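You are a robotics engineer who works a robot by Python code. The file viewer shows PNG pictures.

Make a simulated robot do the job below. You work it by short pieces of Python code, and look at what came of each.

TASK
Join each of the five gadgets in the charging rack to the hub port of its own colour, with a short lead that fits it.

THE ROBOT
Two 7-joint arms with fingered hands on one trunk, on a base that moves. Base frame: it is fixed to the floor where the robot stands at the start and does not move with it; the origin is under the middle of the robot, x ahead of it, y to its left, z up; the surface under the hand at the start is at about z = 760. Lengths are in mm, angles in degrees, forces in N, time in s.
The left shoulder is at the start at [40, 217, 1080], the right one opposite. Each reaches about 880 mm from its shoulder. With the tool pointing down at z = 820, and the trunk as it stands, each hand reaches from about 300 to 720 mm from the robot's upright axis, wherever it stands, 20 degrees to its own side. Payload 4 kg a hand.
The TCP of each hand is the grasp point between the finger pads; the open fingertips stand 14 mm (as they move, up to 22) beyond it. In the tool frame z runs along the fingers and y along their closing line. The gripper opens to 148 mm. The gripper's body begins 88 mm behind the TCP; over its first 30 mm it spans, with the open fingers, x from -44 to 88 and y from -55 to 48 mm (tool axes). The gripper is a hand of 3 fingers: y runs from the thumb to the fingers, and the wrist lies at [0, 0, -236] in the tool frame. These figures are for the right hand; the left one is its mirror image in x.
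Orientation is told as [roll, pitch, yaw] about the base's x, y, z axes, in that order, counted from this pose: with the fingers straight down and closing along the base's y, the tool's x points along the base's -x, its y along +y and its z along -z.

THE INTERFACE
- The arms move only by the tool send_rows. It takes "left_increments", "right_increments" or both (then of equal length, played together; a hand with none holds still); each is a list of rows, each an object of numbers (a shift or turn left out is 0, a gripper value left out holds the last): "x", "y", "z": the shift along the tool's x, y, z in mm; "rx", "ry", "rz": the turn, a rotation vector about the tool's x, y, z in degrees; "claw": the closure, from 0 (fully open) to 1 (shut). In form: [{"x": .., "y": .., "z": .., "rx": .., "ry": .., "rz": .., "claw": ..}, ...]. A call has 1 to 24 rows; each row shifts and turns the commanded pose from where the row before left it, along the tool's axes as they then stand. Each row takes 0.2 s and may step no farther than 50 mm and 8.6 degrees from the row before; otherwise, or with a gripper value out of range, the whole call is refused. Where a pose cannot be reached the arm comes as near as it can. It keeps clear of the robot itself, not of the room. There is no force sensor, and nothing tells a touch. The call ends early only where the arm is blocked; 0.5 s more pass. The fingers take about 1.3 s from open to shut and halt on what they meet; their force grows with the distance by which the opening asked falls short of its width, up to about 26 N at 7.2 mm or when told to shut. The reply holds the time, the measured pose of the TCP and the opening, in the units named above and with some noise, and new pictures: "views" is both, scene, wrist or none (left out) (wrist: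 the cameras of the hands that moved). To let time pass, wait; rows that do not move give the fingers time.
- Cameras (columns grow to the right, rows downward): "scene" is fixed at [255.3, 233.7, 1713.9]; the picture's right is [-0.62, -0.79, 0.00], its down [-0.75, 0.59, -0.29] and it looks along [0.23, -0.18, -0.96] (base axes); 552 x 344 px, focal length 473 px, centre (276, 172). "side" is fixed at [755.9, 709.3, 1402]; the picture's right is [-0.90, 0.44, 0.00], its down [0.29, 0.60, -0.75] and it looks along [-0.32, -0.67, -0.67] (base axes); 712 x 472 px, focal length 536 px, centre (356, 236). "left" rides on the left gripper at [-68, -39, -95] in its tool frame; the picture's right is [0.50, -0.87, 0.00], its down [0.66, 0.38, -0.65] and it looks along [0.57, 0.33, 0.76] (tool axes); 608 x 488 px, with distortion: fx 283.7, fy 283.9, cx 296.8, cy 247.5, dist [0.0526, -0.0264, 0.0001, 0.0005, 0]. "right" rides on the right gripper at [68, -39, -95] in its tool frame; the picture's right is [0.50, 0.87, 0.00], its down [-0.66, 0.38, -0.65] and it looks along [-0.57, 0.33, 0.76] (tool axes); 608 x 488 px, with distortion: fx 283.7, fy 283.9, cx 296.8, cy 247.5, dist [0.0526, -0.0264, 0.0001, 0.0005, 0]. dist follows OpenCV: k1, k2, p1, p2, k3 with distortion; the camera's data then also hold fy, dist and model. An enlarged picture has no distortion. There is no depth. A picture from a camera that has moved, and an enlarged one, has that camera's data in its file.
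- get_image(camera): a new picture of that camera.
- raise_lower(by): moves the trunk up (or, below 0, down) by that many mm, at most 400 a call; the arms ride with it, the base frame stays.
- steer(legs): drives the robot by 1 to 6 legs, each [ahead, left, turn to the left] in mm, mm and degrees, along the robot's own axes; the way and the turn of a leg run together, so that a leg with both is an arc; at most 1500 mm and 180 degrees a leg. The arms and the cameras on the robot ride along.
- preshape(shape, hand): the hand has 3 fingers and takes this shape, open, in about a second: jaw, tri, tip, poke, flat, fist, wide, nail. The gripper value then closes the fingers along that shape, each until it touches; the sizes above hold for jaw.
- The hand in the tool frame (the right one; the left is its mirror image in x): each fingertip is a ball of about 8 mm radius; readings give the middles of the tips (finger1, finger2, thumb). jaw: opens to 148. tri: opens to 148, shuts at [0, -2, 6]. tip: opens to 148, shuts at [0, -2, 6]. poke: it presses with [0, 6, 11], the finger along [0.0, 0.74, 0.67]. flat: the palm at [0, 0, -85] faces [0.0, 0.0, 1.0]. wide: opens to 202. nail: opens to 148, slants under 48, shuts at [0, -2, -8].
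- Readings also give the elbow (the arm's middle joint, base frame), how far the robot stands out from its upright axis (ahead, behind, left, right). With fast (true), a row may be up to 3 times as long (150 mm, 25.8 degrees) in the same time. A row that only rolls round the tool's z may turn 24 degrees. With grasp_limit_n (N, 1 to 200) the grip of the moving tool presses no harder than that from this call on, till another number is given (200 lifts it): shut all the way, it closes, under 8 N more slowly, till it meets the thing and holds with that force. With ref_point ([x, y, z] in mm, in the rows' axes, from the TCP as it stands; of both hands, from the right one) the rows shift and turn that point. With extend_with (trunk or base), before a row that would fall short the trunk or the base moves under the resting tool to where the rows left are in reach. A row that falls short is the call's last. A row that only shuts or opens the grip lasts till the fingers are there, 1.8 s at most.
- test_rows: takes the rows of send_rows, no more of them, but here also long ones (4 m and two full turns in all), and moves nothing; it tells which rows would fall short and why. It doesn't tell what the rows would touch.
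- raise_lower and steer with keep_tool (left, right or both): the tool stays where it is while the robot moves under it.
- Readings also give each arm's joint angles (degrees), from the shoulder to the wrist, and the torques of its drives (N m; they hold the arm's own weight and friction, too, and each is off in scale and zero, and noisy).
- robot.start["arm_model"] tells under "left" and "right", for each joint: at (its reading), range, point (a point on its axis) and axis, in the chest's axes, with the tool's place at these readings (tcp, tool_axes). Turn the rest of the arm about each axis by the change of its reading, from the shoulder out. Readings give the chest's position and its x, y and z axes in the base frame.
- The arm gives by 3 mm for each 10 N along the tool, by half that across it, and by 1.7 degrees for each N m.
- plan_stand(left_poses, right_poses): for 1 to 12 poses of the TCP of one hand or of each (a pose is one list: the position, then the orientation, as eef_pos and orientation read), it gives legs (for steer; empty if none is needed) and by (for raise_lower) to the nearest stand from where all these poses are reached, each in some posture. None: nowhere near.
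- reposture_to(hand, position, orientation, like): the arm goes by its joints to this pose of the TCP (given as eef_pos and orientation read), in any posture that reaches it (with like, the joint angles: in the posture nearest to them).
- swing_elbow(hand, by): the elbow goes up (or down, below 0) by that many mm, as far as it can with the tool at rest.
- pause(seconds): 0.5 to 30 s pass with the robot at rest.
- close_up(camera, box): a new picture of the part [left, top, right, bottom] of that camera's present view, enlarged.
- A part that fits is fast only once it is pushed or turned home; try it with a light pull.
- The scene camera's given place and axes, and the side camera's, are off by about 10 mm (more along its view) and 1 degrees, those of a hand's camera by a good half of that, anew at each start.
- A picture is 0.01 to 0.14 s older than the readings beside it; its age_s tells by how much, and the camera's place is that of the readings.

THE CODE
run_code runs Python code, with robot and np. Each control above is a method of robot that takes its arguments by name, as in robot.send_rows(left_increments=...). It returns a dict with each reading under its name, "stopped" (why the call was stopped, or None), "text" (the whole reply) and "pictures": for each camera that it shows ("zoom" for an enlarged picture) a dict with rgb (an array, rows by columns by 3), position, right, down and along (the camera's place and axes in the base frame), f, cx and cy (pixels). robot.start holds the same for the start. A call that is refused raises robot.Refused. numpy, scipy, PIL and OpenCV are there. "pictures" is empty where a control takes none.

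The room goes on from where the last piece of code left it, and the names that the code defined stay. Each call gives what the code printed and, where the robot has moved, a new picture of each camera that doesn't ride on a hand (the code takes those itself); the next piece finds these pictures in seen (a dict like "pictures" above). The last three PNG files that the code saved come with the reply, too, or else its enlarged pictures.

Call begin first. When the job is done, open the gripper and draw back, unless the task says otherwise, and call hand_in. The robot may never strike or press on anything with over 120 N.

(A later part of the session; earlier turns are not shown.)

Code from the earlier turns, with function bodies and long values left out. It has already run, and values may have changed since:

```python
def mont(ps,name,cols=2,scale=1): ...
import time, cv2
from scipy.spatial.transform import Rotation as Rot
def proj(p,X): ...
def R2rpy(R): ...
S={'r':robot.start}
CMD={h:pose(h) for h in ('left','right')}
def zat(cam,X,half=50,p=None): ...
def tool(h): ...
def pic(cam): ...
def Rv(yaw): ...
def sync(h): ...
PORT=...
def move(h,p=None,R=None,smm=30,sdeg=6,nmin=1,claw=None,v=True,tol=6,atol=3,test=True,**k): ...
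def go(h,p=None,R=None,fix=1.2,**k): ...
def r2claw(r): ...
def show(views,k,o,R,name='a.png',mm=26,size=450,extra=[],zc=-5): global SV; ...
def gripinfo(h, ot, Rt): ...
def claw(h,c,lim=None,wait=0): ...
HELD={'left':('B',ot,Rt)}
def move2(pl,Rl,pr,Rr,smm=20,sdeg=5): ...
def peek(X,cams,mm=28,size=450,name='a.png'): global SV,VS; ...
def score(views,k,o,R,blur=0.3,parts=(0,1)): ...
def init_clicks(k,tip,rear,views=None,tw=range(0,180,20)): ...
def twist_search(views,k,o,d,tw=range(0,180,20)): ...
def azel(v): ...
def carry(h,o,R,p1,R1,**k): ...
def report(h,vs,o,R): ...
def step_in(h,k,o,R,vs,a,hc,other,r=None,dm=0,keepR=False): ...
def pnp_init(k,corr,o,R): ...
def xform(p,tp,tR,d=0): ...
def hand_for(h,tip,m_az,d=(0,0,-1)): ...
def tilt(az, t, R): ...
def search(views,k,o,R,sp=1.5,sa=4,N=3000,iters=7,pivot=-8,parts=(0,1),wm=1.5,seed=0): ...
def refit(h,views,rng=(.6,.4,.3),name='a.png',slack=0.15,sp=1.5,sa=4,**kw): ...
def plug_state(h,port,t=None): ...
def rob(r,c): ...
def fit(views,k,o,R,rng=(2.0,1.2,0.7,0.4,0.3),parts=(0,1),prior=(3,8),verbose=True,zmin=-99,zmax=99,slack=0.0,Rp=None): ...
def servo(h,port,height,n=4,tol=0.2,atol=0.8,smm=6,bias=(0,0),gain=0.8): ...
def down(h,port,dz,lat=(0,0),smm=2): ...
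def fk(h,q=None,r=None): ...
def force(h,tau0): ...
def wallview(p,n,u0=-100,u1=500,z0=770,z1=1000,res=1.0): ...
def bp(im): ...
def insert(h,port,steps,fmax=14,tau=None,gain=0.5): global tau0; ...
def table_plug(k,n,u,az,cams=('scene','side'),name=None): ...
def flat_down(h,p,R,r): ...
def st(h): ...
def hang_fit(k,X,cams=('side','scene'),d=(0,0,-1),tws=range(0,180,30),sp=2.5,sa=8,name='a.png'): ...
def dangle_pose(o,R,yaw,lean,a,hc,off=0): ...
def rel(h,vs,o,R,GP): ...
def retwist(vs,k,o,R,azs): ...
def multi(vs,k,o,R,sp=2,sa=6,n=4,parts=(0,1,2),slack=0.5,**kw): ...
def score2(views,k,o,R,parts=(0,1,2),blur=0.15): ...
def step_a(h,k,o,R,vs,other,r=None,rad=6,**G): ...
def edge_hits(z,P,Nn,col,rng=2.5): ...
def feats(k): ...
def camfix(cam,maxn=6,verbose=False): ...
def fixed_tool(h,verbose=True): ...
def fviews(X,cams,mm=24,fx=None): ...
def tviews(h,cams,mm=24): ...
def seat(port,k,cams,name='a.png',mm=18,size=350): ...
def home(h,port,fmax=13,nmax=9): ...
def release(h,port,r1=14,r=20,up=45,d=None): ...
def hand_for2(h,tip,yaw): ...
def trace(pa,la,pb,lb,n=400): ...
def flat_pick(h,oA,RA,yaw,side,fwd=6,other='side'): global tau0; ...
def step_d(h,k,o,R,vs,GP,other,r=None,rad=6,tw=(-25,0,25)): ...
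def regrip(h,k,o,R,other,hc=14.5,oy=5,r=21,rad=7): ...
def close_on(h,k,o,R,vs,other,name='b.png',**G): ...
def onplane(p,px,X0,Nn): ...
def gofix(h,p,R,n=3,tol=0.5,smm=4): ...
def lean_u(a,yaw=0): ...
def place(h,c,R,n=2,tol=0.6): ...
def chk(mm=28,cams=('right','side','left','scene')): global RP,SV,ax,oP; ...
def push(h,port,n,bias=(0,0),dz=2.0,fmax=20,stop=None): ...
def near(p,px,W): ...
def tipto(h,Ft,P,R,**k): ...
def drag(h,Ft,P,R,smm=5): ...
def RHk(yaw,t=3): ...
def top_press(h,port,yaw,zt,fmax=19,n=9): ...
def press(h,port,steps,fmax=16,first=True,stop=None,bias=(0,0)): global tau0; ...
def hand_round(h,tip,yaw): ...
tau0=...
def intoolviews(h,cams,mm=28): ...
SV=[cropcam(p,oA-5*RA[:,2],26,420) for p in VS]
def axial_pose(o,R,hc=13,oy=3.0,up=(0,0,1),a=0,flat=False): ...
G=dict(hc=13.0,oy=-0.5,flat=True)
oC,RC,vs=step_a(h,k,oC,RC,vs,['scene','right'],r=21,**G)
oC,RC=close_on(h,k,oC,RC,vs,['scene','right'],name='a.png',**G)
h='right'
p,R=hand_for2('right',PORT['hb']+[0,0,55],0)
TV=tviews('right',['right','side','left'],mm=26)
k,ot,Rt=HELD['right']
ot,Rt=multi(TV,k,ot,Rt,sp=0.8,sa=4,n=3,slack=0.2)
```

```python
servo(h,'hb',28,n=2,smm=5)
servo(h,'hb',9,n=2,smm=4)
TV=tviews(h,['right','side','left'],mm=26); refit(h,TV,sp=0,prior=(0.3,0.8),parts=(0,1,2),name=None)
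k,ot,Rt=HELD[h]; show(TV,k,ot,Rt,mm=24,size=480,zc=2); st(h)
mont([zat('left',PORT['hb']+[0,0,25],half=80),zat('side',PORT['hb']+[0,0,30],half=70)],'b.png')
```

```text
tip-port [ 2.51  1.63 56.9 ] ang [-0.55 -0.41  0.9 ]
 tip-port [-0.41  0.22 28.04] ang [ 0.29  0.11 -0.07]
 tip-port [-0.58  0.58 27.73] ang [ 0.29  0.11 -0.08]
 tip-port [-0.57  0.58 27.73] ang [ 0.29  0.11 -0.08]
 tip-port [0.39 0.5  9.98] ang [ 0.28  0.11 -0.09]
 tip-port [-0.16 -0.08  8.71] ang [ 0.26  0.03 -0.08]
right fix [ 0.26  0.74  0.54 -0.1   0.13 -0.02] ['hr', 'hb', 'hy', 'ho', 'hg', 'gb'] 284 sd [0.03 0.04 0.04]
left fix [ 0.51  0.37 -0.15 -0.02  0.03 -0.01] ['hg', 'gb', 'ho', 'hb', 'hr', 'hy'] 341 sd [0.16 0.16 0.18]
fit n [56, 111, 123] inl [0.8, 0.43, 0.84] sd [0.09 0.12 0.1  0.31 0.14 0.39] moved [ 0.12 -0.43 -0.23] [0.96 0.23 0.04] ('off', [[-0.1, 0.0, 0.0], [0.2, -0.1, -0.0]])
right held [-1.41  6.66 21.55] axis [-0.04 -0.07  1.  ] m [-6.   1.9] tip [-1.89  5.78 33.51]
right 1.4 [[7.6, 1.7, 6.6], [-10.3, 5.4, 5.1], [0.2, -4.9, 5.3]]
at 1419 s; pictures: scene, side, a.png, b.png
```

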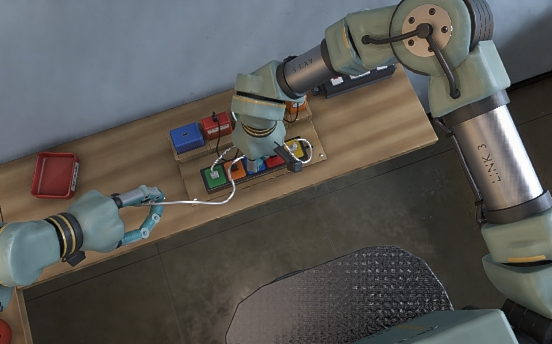

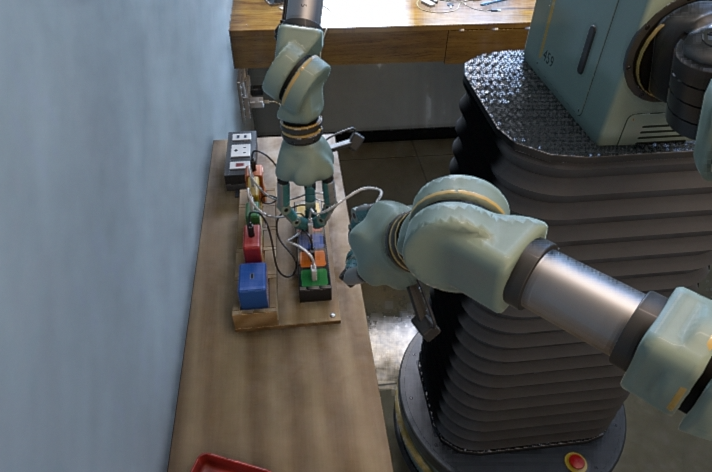

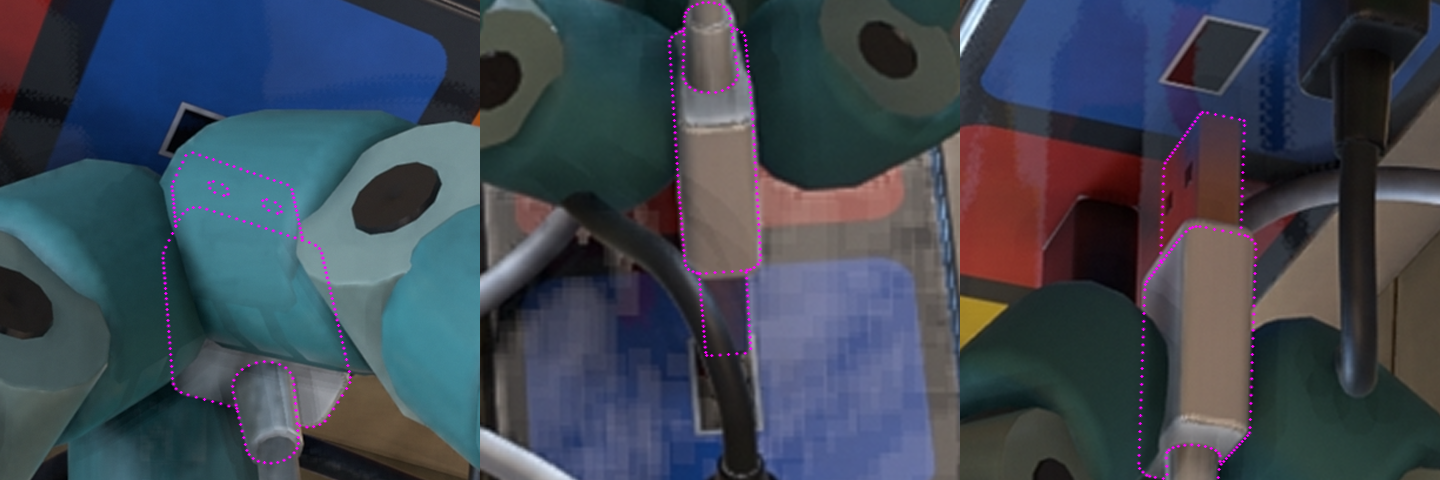

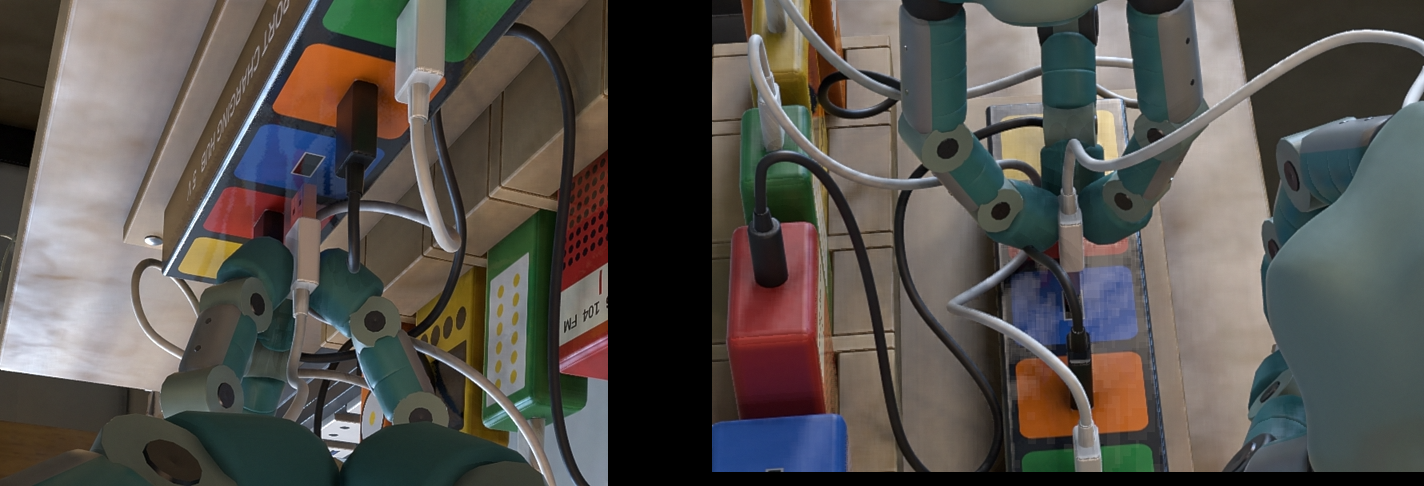

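```python
servo(h,'hb',2.2,n=4,tol=0.3)
e=insert(h,'hb',[2,2,2,2,2,2,2],fmax=6.5)
seat('hb','A',['right','side','left'],mm=20); st(h)
```

```text
tip-port [-0.39 -0.7   8.93] ang [-0.66  0.37 -0.07]
 tip-port [-0.45  0.14  2.49] ang [-0.62  0.35 -0.05]
 tip-port [0.28 0.18 2.26] ang [-0.63  0.41 -0.06]
 tip-port [-0.15 -0.25  2.07] ang [-0.64  0.4  -0.05]
down 2 tip-port [-0.19  0.03  0.02] ang [-0.69  0.26 -0.07] 1.4
   F [-0. -0. -0.]
down 2 tip-port [ 0.12 -0.   -0.41] ang [-0.54  0.4  -0.03] 1.4
   F [-0.59  0.47  2.54]
down 2 tip-port [ 0.71  0.29 -2.72] ang [-0.66  0.44 -0.09] 1.7
   F [-0.45 -0.09  2.06]
down 2 tip-port [ 0.01 -0.04 -3.89] ang [-0.62  0.31 -0.1 ] 1.7
   F [0.16 0.02 3.89]
down 2 tip-port [-0.18 -0.5  -6.09] ang [-0.6   0.27 -0.14] 1.7
   F [0.44 0.11 5.9 ]
down 2 tip-port [ 0.6  -0.67 -7.06] ang [-0.62  0.26 -0.16] 1.9
   F [-0.25 -0.66  6.63]
right fix [-0.79 -0.35  0.77 -0.13  0.19 -0.01] ['hr', 'hb', 'hy', 'ho', 'hg', 'gb'] 215 sd [0.02 0.03 0.04]
left fix [-1.52  0.26 -0.82 -0.08  0.09 -0.02] ['hg', 'gb', 'ho', 'hb', 'hr', 'hy'] 283 sd [0.17 0.18 0.19]
right 1.9 [[7.6, 0.0, 5.8], [-9.6, 4.7, 4.6], [-0.8, -5.6, 4.4]]
at 1428 s; pictures: scene, side, a.png
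```

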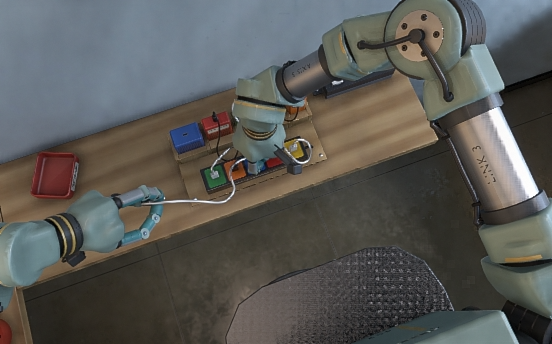

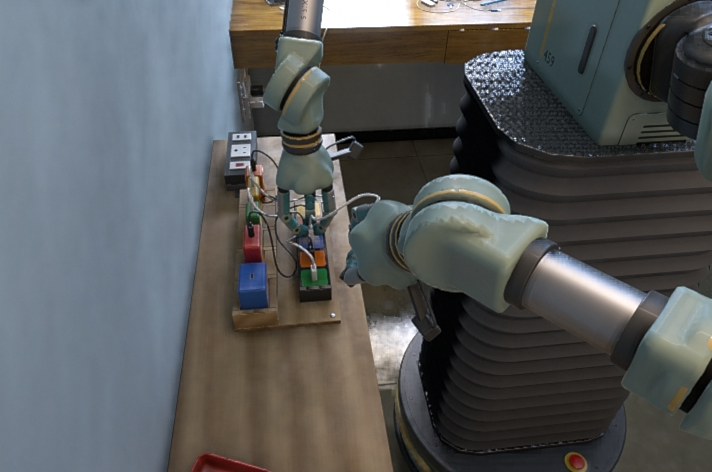

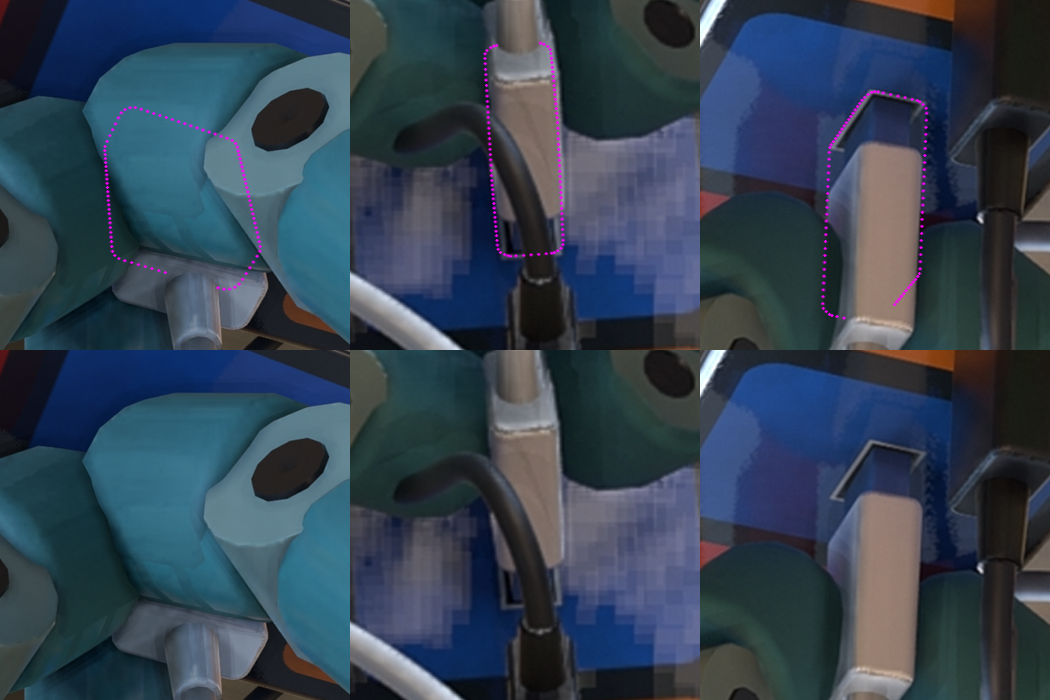

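```python
X=PORT['hb']
CMD[h]=tool(h); move(h,CMD[h][0]+[0,0,3],smm=2,v=False,test=False,tol=15); print('unloaded',force(h,tau0))
claw(h,r2claw(16),20); sync(h); move(h,CMD[h][0]+[0,1,5],smm=3,v=False,test=False,tol=15)
gofix(h,X+[0,-3.5,33.0],Rv(0),tol=0.6)
seat('hb','A',['right','side','left'],mm=22,name='b.png')
claw(h,1,6,wait=1); tau0=np.array(S['r'][h+'_joint torques']); claw(h,1,17,wait=2); print(force(h,tau0),fixed_tool(h,verbose=False)[0]-X)
seat('hb','A',['right','side','left'],mm=22)
```

```text
unloaded [ 1.   -0.23  1.39]
right width 17.7 [[13.7, 7.9, 5.6], [-15.1, 9.2, 6.5], [-0.1, -17.9, 5.4]]
right fixed at [468.2  239.63 828.64] [0.18 0.11 0.05]
right fix [ 0.66  1.56 -1.05 -0.09 -0.02 -0.12] ['hr', 'hb', 'hy', 'ho', 'hg', 'gb'] 255 sd [0.03 0.03 0.05]
left fix [-1.52  0.16 -0.77 -0.07  0.1   0.  ] ['hg', 'gb', 'ho', 'hb', 'hr', 'hy'] 277 sd [0.17 0.2  0.19]
right width 0.6 [[9.8, 6.0, 7.1], [-9.2, 4.2, 7.1], [0.3, -9.2, 5.9]]
right width 0.9 [[9.4, 3.1, 6.6], [-7.8, 4.2, 5.6], [0.3, -8.7, 6.7]]
[-0.1   0.37 -0.8 ] [ 0.18 -3.55 31.84]
right fix [ 0.54  1.53 -1.11 -0.1  -0.01 -0.  ] ['hr', 'hb', 'hy', 'gb'] 216 sd [0.03 0.03 0.06]
left fix [-1.48  0.24 -0.94 -0.09  0.1  -0.01] ['hg', 'gb', 'ho', 'hb', 'hr', 'hy'] 294 sd [0.17 0.18 0.19]
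at 1438 s; pictures: scene, side, b.png, a.png
```

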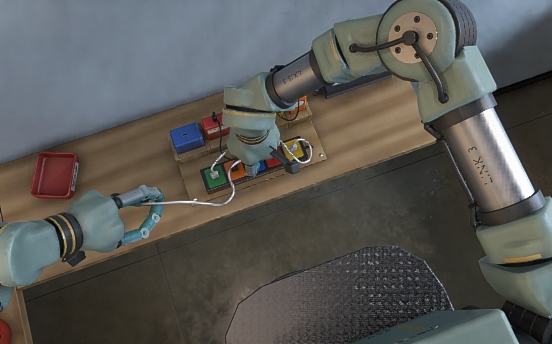

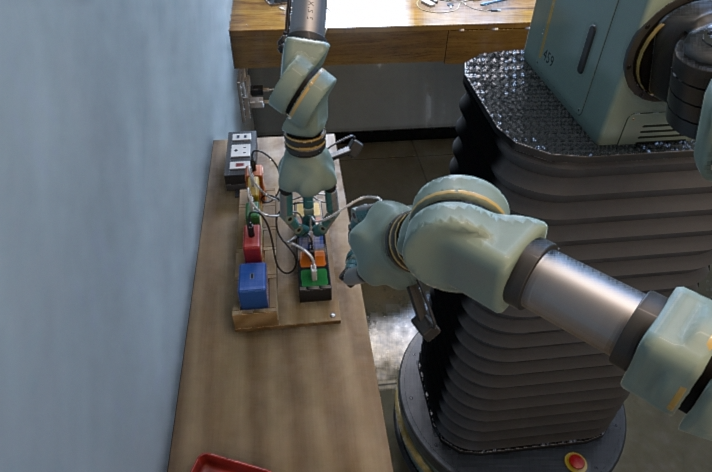

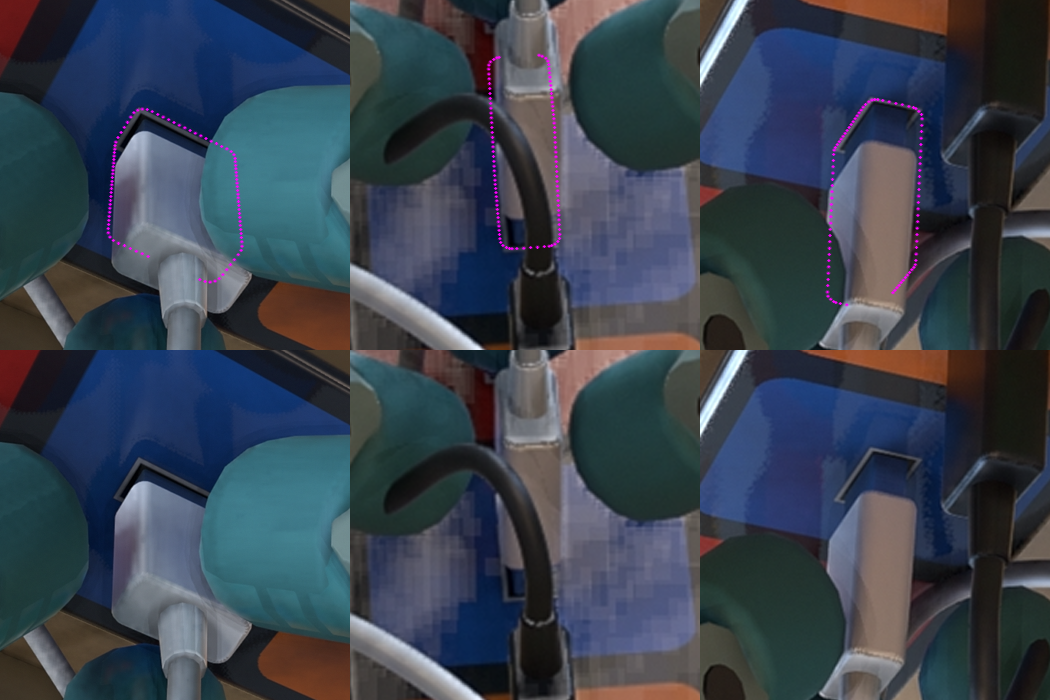

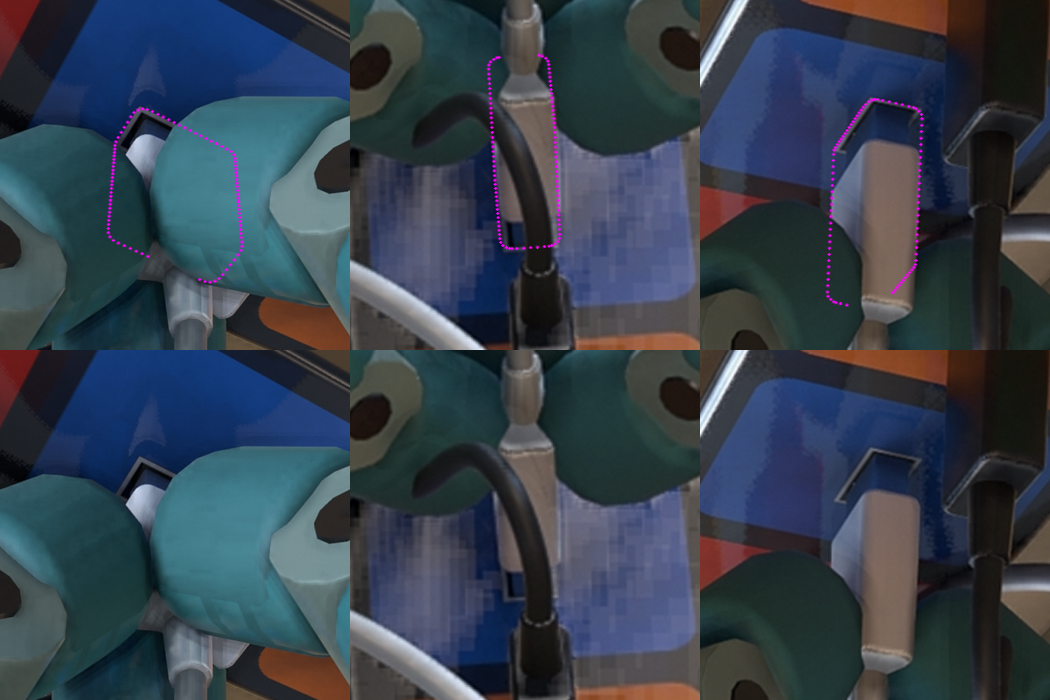

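```python
press(h,'hb',[2]*9,fmax=17,stop=27.5,first=False,bias=np.array([0,-3.5]))
seat('hb','A',['right','side','left'],mm=22)
```

```text
[ 0.21 -3.39 31.45] F [-0.18 -0.51  2.18] [[9.4, 3.1, 6.6], [-7.8, 3.4, 6.1], [-0.2, -5.9, 6.4]]
[ 0.17 -3.3  30.6 ] F [-0.52 -1.31  5.91] [[8.8, 4.3, 5.9], [-7.8, 3.4, 6.1], [0.1, -7.0, 5.2]]
[-0.08 -3.53 29.93] F [ 0.55 -0.96  8.01] [[8.8, 4.3, 5.9], [-7.5, 2.2, 6.3], [0.1, -7.0, 5.2]]
[-0.02 -4.01 29.19] F [ 0.   -0.75  8.45] [[9.4, 3.5, 5.5], [-7.5, 2.2, 6.3], [-0.2, -5.8, 5.4]]
[ 0.14 -3.91 28.17] F [-0.17 -2.37 11.63] [[9.4, 3.5, 5.5], [-7.5, 2.2, 6.3], [-0.2, -5.8, 5.4]]
[ 0.69 -4.44 25.77] F [-1.13 -3.89 11.71] [[9.9, 3.4, 6.0], [-8.0, 1.5, 5.1], [-0.5, -6.2, 3.8]]
right fix [ 0.03  1.15  1.1  -0.08  0.   -0.03] ['hr', 'hb', 'hy', 'hg', 'gb'] 194 sd [0.02 0.03 0.05]
left fix [-1.49  0.18 -0.81 -0.07  0.09 -0.01] ['hg', 'gb', 'ho', 'hb', 'hr', 'hy'] 270 sd [0.17 0.21 0.19]
at 1444 s; pictures: scene, side, a.png
```

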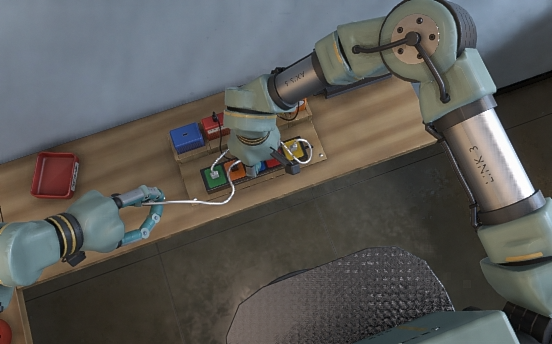

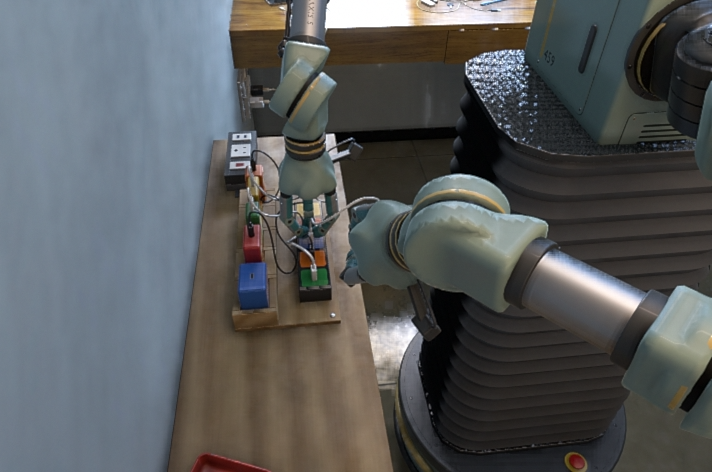

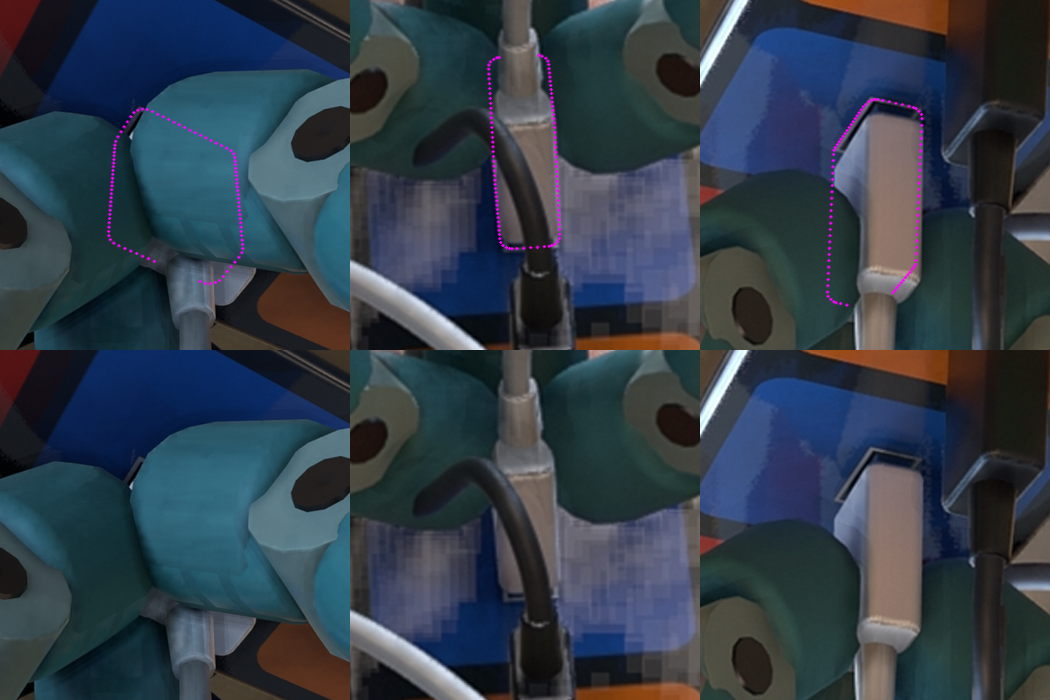

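```python
press(h,'hb',[1.5]*3,fmax=16,stop=23.5,first=False,bias=np.array([0,-6]))
seat('hb','A',['right','side','left'],mm=22)
```

```text
[ 0.52 -4.17 23.98] F [-0.51 -2.55 10.75] [[9.1, 3.0, 5.5], [-8.0, 1.5, 5.1], [-0.5, -6.2, 3.8]]
[ 0.15 -4.65 23.64] F [ 0.38 -2.29 11.68] [[9.5, 3.2, 5.4], [-8.0, 1.5, 5.1], [-0.5, -6.2, 3.8]]
[ 0.38 -4.9  23.01] F [ 0.   -3.85 14.7 ] [[9.2, 1.9, 4.4], [-8.0, 1.5, 5.1], [-0.5, -6.2, 3.8]]
right fix [-1.02  0.44  0.39 -0.13  0.09 -0.03] ['hr', 'hb', 'hy', 'hg', 'gb'] 172 sd [0.03 0.03 0.05]
left fix [-1.44  0.24 -0.89 -0.09  0.1  -0.02] ['hg', 'gb', 'ho', 'hb', 'hr', 'hy'] 252 sd [0.16 0.22 0.19]
at 1447 s; pictures: scene, side, a.png
```

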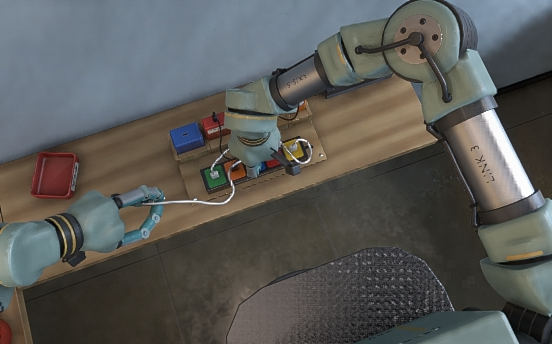

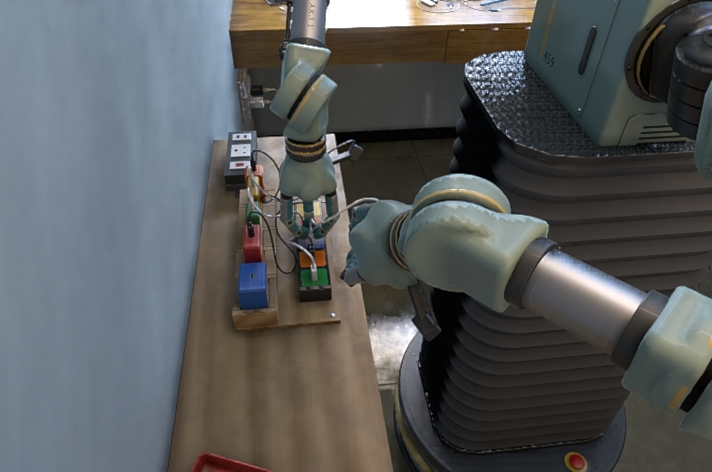

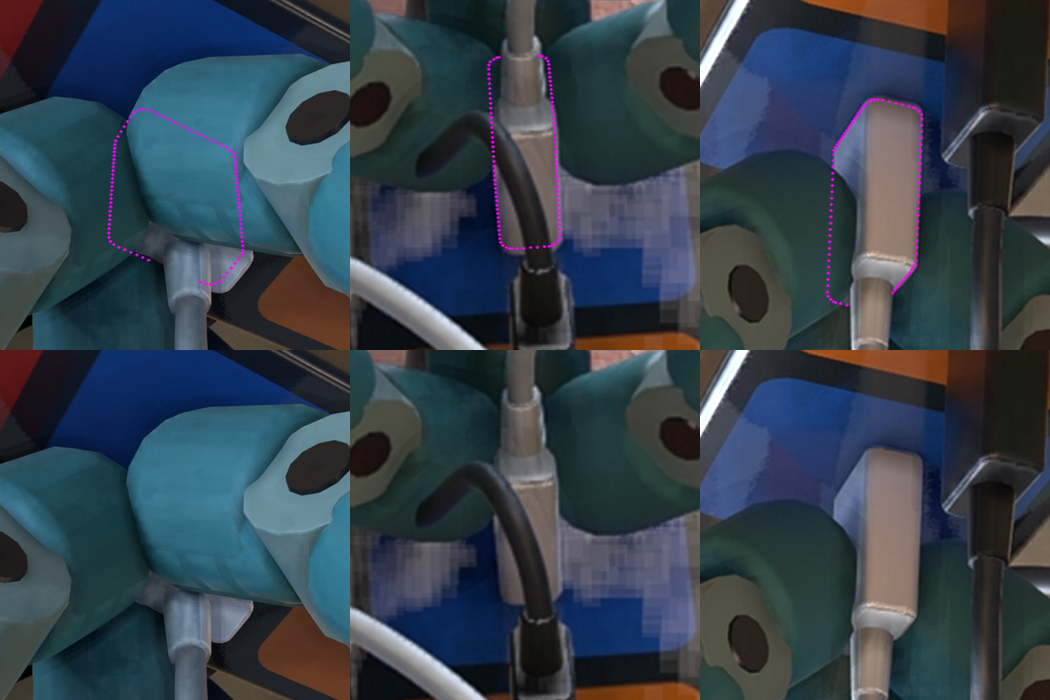

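```python
release('right','hb',r1=16,r=19,up=18,d=(0,-2,0))
mont([zat('left',PORT['hb']+[0,0,25],half=80),zat('side',PORT['hb']+[0,0,30],half=70)],'b.png')
print(force(h,tau0))
sync(h); move(h,CMD[h][0]+[0,-8,35],smm=5,v=False); print(force(h,tau0))
mont([zat('left',PORT['hb']+[0,0,25],half=80),zat('side',PORT['hb']+[0,0,30],half=70)],'c.png')
seat('hb','A',['right','side','left'],mm=20)
```

```text
[ 0.74 -2.28  5.72]
right width 17.5 [[14.3, 7.9, 5.4], [-14.0, 8.2, 5.2], [0.0, -17.4, 6.0]]
right width 24.1 [[15.3, 8.8, 6.2], [-16.1, 9.1, 6.0], [-0.4, -20.0, 5.5]]
[ 0.11  0.83 -1.98]
[ 0.13  0.76 -2.27]
right fix [-0.2   0.7   1.34 -0.12  0.01 -0.07] ['hr', 'hy', 'hb', 'ho', 'hg', 'gb'] 293 sd [0.07 0.07 0.07]
left fix [-1.59  0.31 -1.02 -0.11  0.09 -0.01] ['hg', 'gb', 'ho', 'hb', 'hr', 'hy'] 318 sd [0.18 0.16 0.18]
at 1456 s; pictures: scene, side, b.png, c.png, a.png
```

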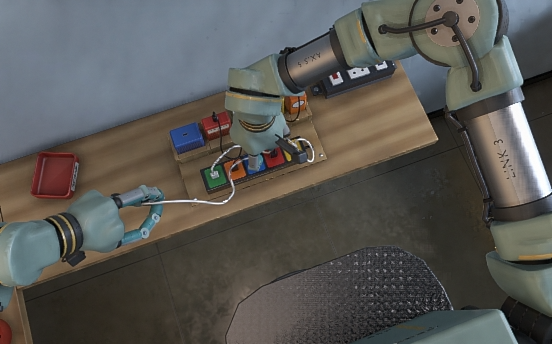

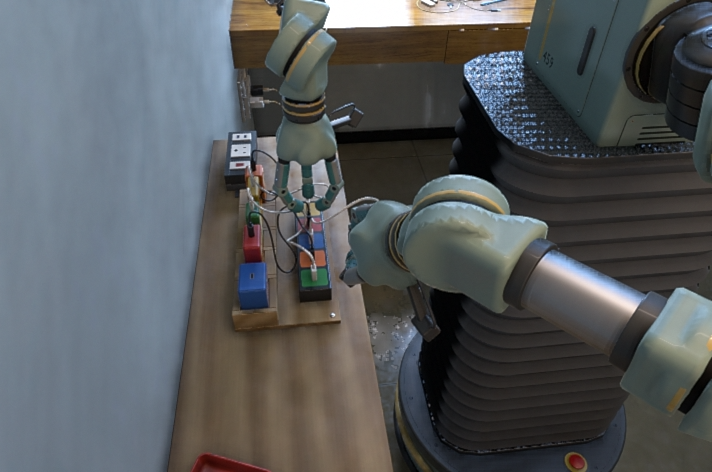

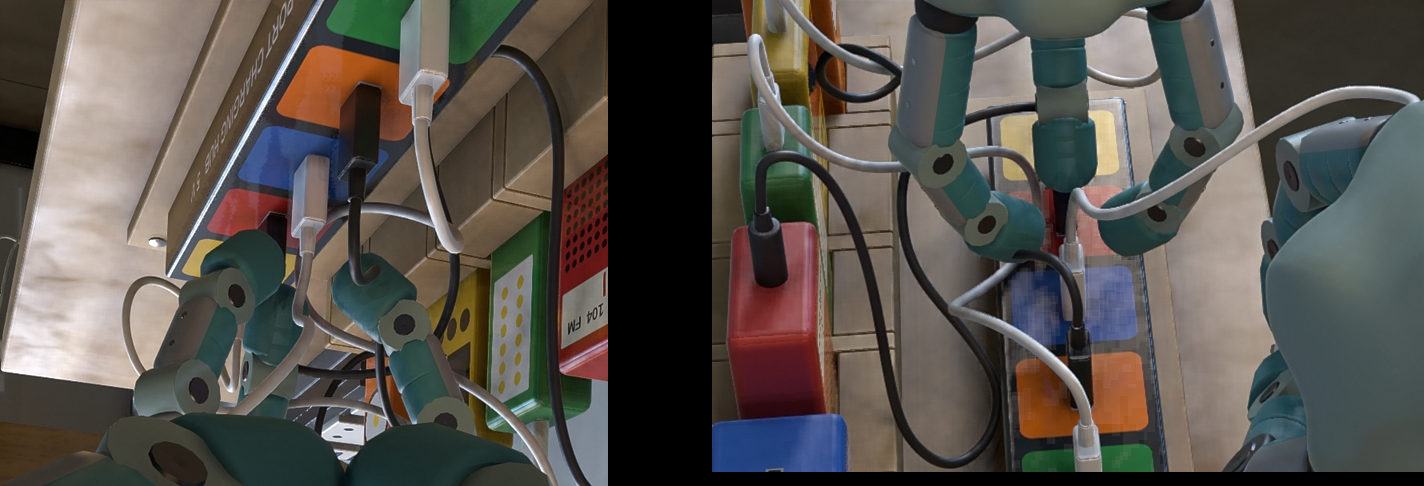

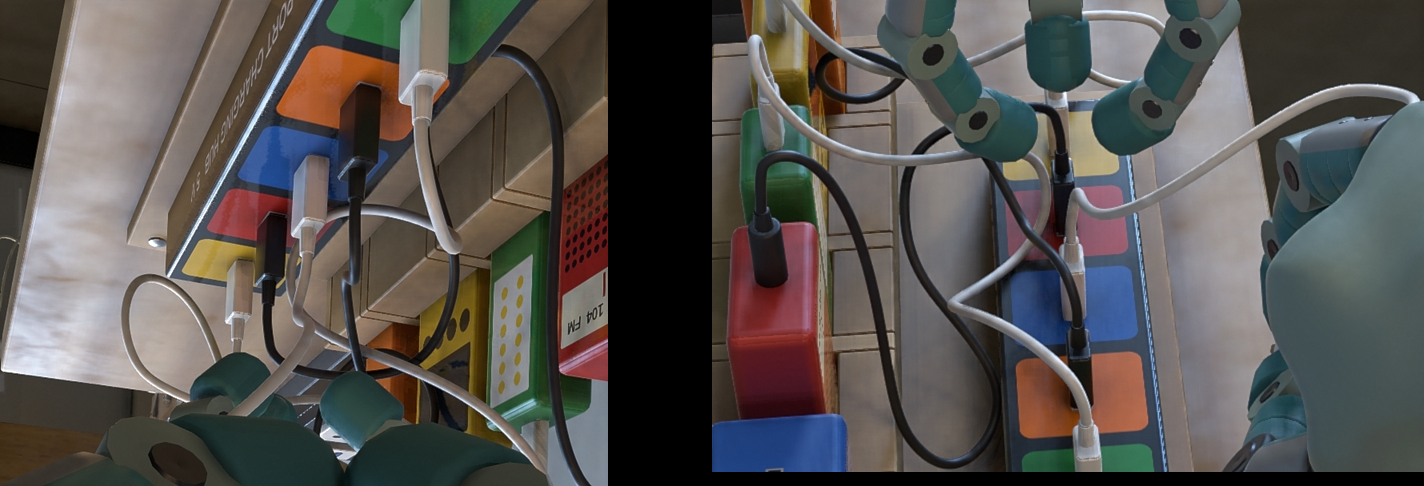

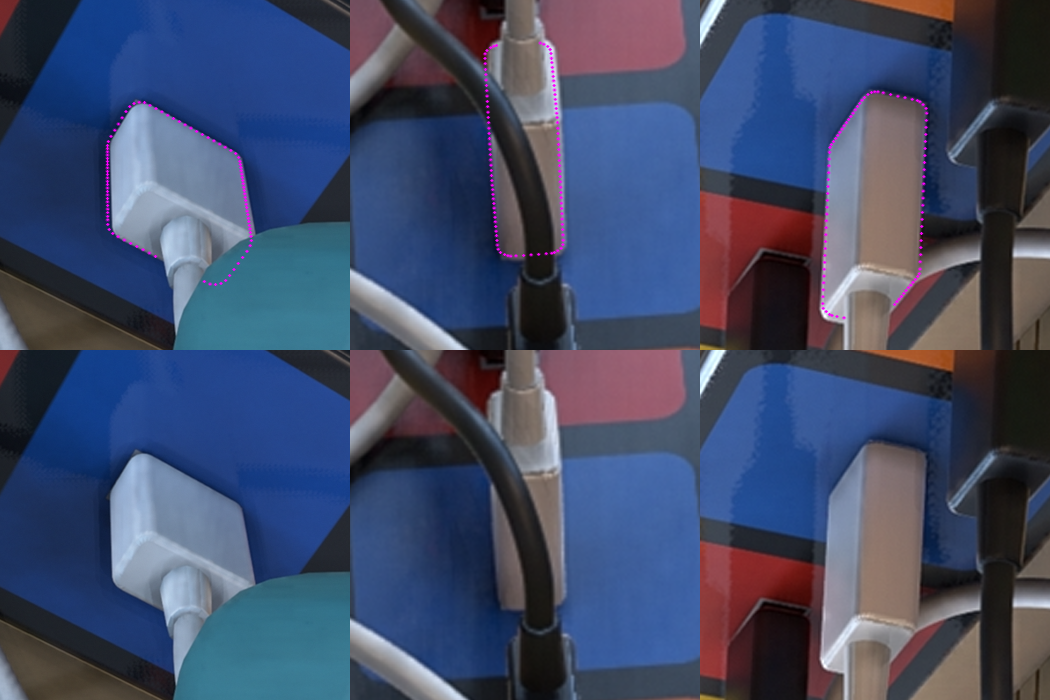

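```python
go('right',(455,205,965),Rv(5),smm=12)
claw('right',r2claw(45))
go('right',(425,185,962),tilt(50,38,Rv(20)))
h='left'
go(h,(470,420,960),tilt(-72,15,Rv(125)),smm=10,sdeg=4)
go(h,(530,385,925),Rv(100),smm=10,sdeg=4); st(h)
TV=tviews(h,['left','side','right'],mm=28); k,ot,Rt=HELD[h]
c=[]
for t in (-20,0,20):
    oo,RR=multi(TV,k,ot,Rt@Rot.from_rotvec([0,0,np.radians(t)]).as_matrix(),sp=1.5,sa=6,n=2,slack=0.25); c.append((score2(TV,k,oo,RR),oo,RR))
_,ot,Rt=max(c,key=lambda c:c[0]); print(ot,Rt[:,2],azel(Rt[:,1])); print(gripinfo(h,ot,Rt)); HELD[h]=(k,ot,Rt); show(TV,k,ot,Rt,mm=22,size=480,zc=-6)
mont([pic('left'),pic('right')],'b.png')
```

```text
right at [455.24 203.13 965.67] err [ 0.24 -1.87  0.67] [-0.14  0.29 -0.02] j [120.7, 10.2, -124.2, 102.2, -81.2, 70.1, 140.6]
right width 73.0 [[39.2, 22.6, 6.4], [-39.1, 21.9, 5.9], [-0.6, -44.8, 6.2]]
right at [426.27 184.71 961.77] err [ 1.27 -0.29 -0.23] [-0.05 -0.07  0.13] j [104.7, 38.6, -111.1, 138.6, -143.2, 60.9, 168.4]
left at [468.84 421.05 960.63] err [-1.16  1.05  0.63] [ 0.21  0.04 -0.35] j [95.6, 51.2, -91.7, 113.7, -110.4, 91.0, 69.8]
left at [529.58 384.92 924.07] err [-0.42 -0.08 -0.93] [ 0.12  0.27 -0.26] j [98.6, 31.4, -103.0, 93.3, -112.8, 97.5, 40.6]
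left 5.3 [[-7.2, 3.5, 5.1], [7.9, 3.3, 5.4], [-0.2, -8.4, 5.3]]
left fix [ 0.14 -0.41  1.   -0.05  0.03  0.07] ['gb', 'ho', 'hb'] 67 sd [0.11 0.16 0.28]
right fix [-1.    0.18  0.53  0.01  0.08  0.01] ['hb', 'ho', 'hg', 'gb'] 238 sd [0.17 0.18 0.26]
[1.94, 1.77]
[1.65, 1.57]
[1.77, 1.77]
[ 3.68 -1.03 18.63] [-0.02  0.02  1.  ] [-117.7    0.5]
[[ 12.08   0.94 -13.23]
 [ -1.39  -5.91 -13.22]
 [  0.34   8.22 -13.39]]
at 1472 s; pictures: scene, side, a.png, b.png
```

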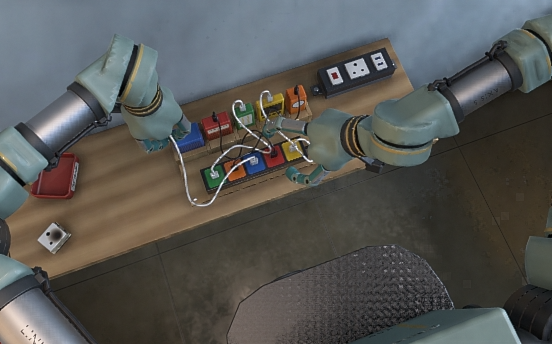

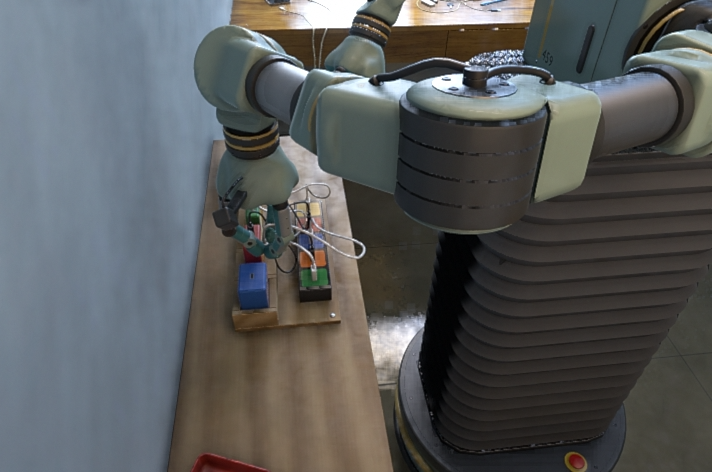

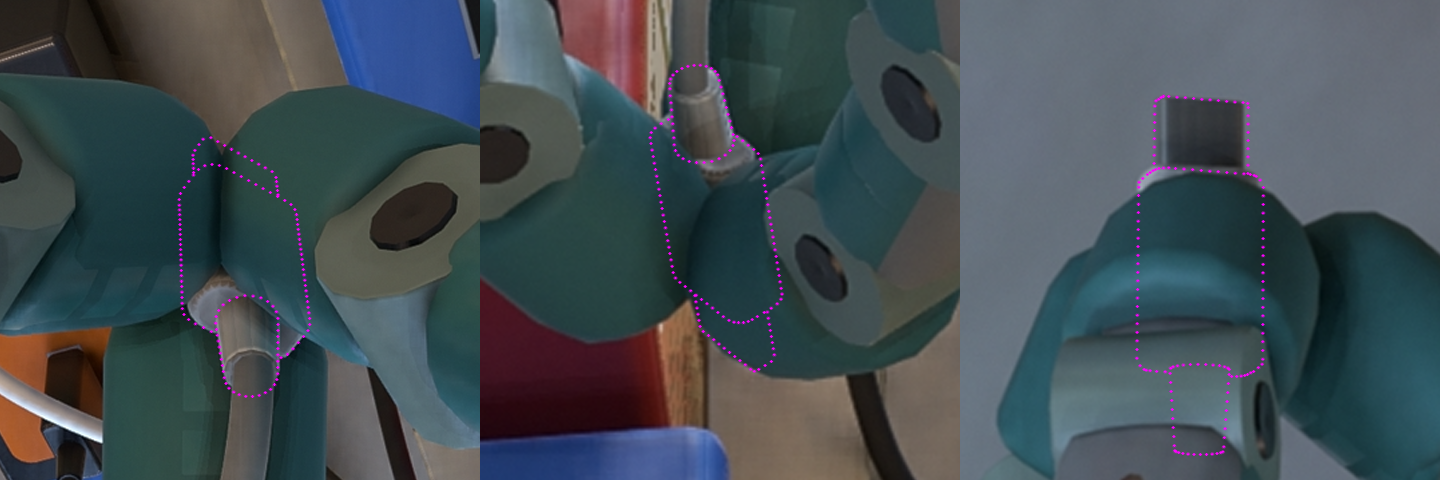

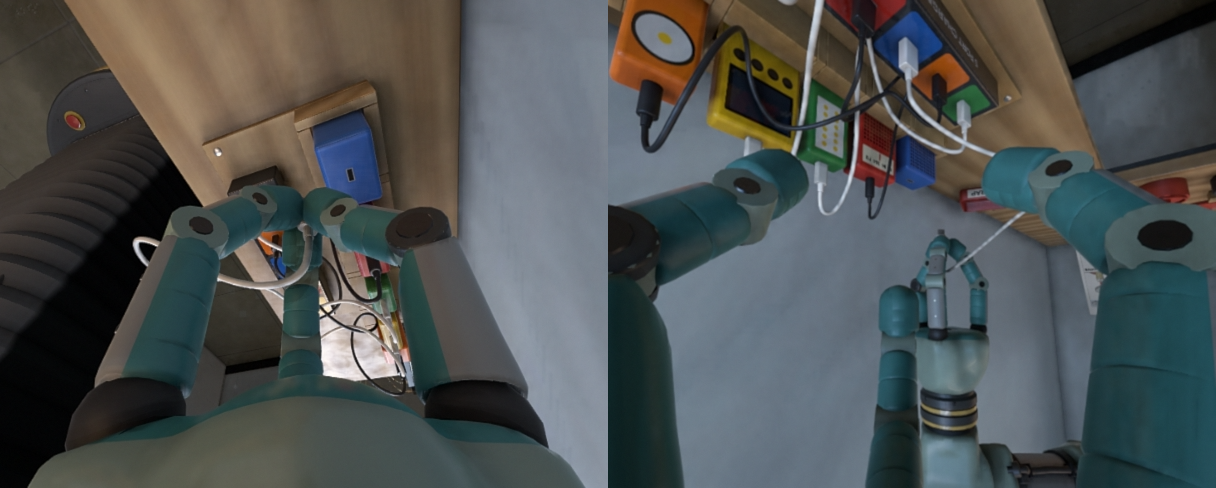

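```python
p,R=hand_for2(h,PORT['gb']+[0,0,35],62); print(p,R2rpy(R))
go(h,p+[-25,5,5],R,smm=8,sdeg=4)
tp,tR=tool(h); Cc=tp+tR@np.array([-68,-39,-95.]); print('cam centre',Cc)
vs=peek(Cc,['side','scene','right'],mm=70,size=500,name=None)
ims=[]
for q in SV:
    im=q['rgb'].copy()
    for dn in range(0,70,10):
        c=proj(q,Cc+[dn,0,10]); cv2.circle(im,(int(c[0]),int(c[1])),2,(255,0,255),-1)
    ims.append(im)
mont(ims,'a.png',cols=3)
```

```text
[558.71 359.66 899.28] [-1.1   1.06 62.26]
left at [533.43 364.3  903.77] err [-0.28 -0.35 -0.51] [-0.06 -0.1   0.17] j [97.7, 29.3, -105.4, 92.5, -110.7, 91.1, 7.1]
cam centre [598.5  409.03 998.29]
at 1477 s; pictures: scene, side, a.png
```

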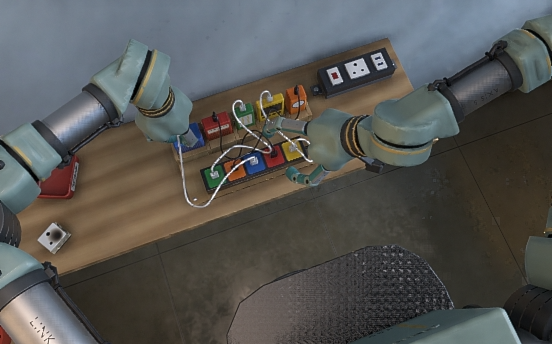

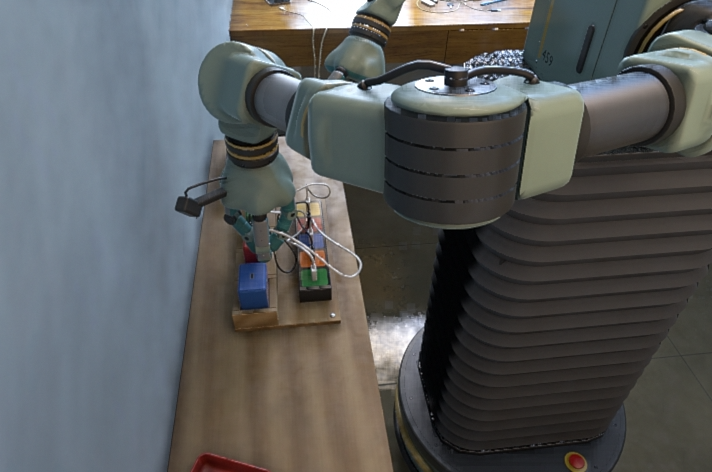

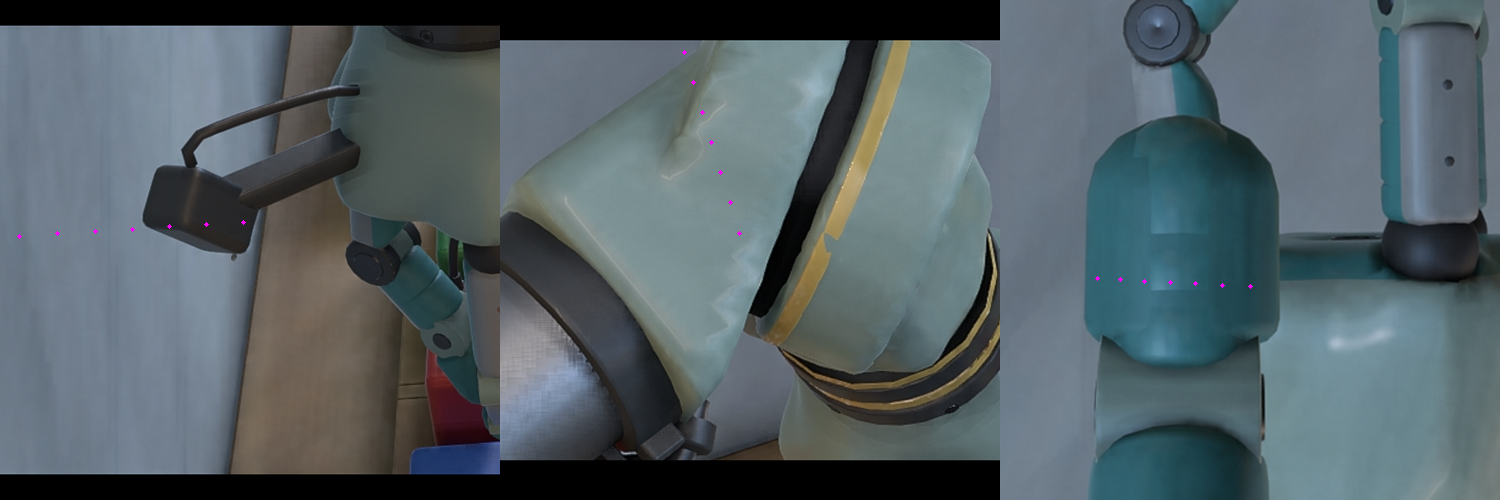

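```python
h='left'
print(st(h)); print(st('right'))
print(HELD['left'])
```

```text
left 5.0 [[-7.2, 3.5, 5.1], [7.9, 3.3, 5.4], [-0.2, -8.4, 5.3]]
None
right 72.8 [[39.2, 22.6, 6.4], [-39.1, 21.9, 5.9], [-0.6, -44.8, 6.2]]
None
('C', array([ 3.68, -1.03, 18.63]), array([[-0.88, -0.47, -0.02],
       [ 0.47, -0.89,  0.02],
       [-0.03,  0.01,  1.  ]]))
at 1477 s; pictures: none, as the robot has not moved
```

```python
p,R=hand_for2(h,PORT['gb']+[0,0,35],62); print(p)
go(h,p,R,smm=8)
servo(h,'gb',10,n=2)
TV=tviews(h,['left','side','right'],mm=26)
refit(h,TV,sp=0,prior=(0.4,1.5),parts=(0,1,2),name=None)
k,ot,Rt=HELD[h]; show(TV,k,ot,Rt,mm=26,size=550,zc=0)
```

```text
[558.71 359.66 899.28]
left at [558.47 360.55 899.21] err [-0.24  0.89 -0.07] [-0.13 -0.02 -0.33] j [96.8, 26.4, -105.7, 85.2, -109.5, 91.0, 2.1]
 tip-port [ 0.05  1.15 35.82] ang [-0.05 -0.01 -0.33]
 tip-port [ 1.55 -0.51  9.94] ang [-0.03 -0.07 -0.28]
 tip-port [-0.08  0.18 10.49] ang [-0.04 -0.07 -0.3 ]
left fix [-0.24 -0.69  1.68  0.05 -0.02  0.02] ['gb', 'hg', 'ho', 'hb', 'hr', 'hy'] 185 sd [0.09 0.06 0.21]
right fix [-0.98  0.23  0.52  0.02  0.09  0.01] ['hb', 'ho', 'hg', 'gb'] 237 sd [0.17 0.18 0.26]
fit n [41, 37, 57] inl [0.83, 0.59, 0.6] sd [0.18 0.1  0.14 0.28 0.6  1.21] moved [ 0.47 -0.    0.37] [0.48 0.61 0.1 ] ('off', [[0.0, 0.0, -0.0], [0.0, -0.1, 0.1]])
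left held [ 4.15 -1.03 19.  ] axis [-0.01  0.01  1.  ] m [-117.6    0.3] tip [ 4.1  -0.96 25.99]
at 1481 s; pictures: scene, side, a.png
```

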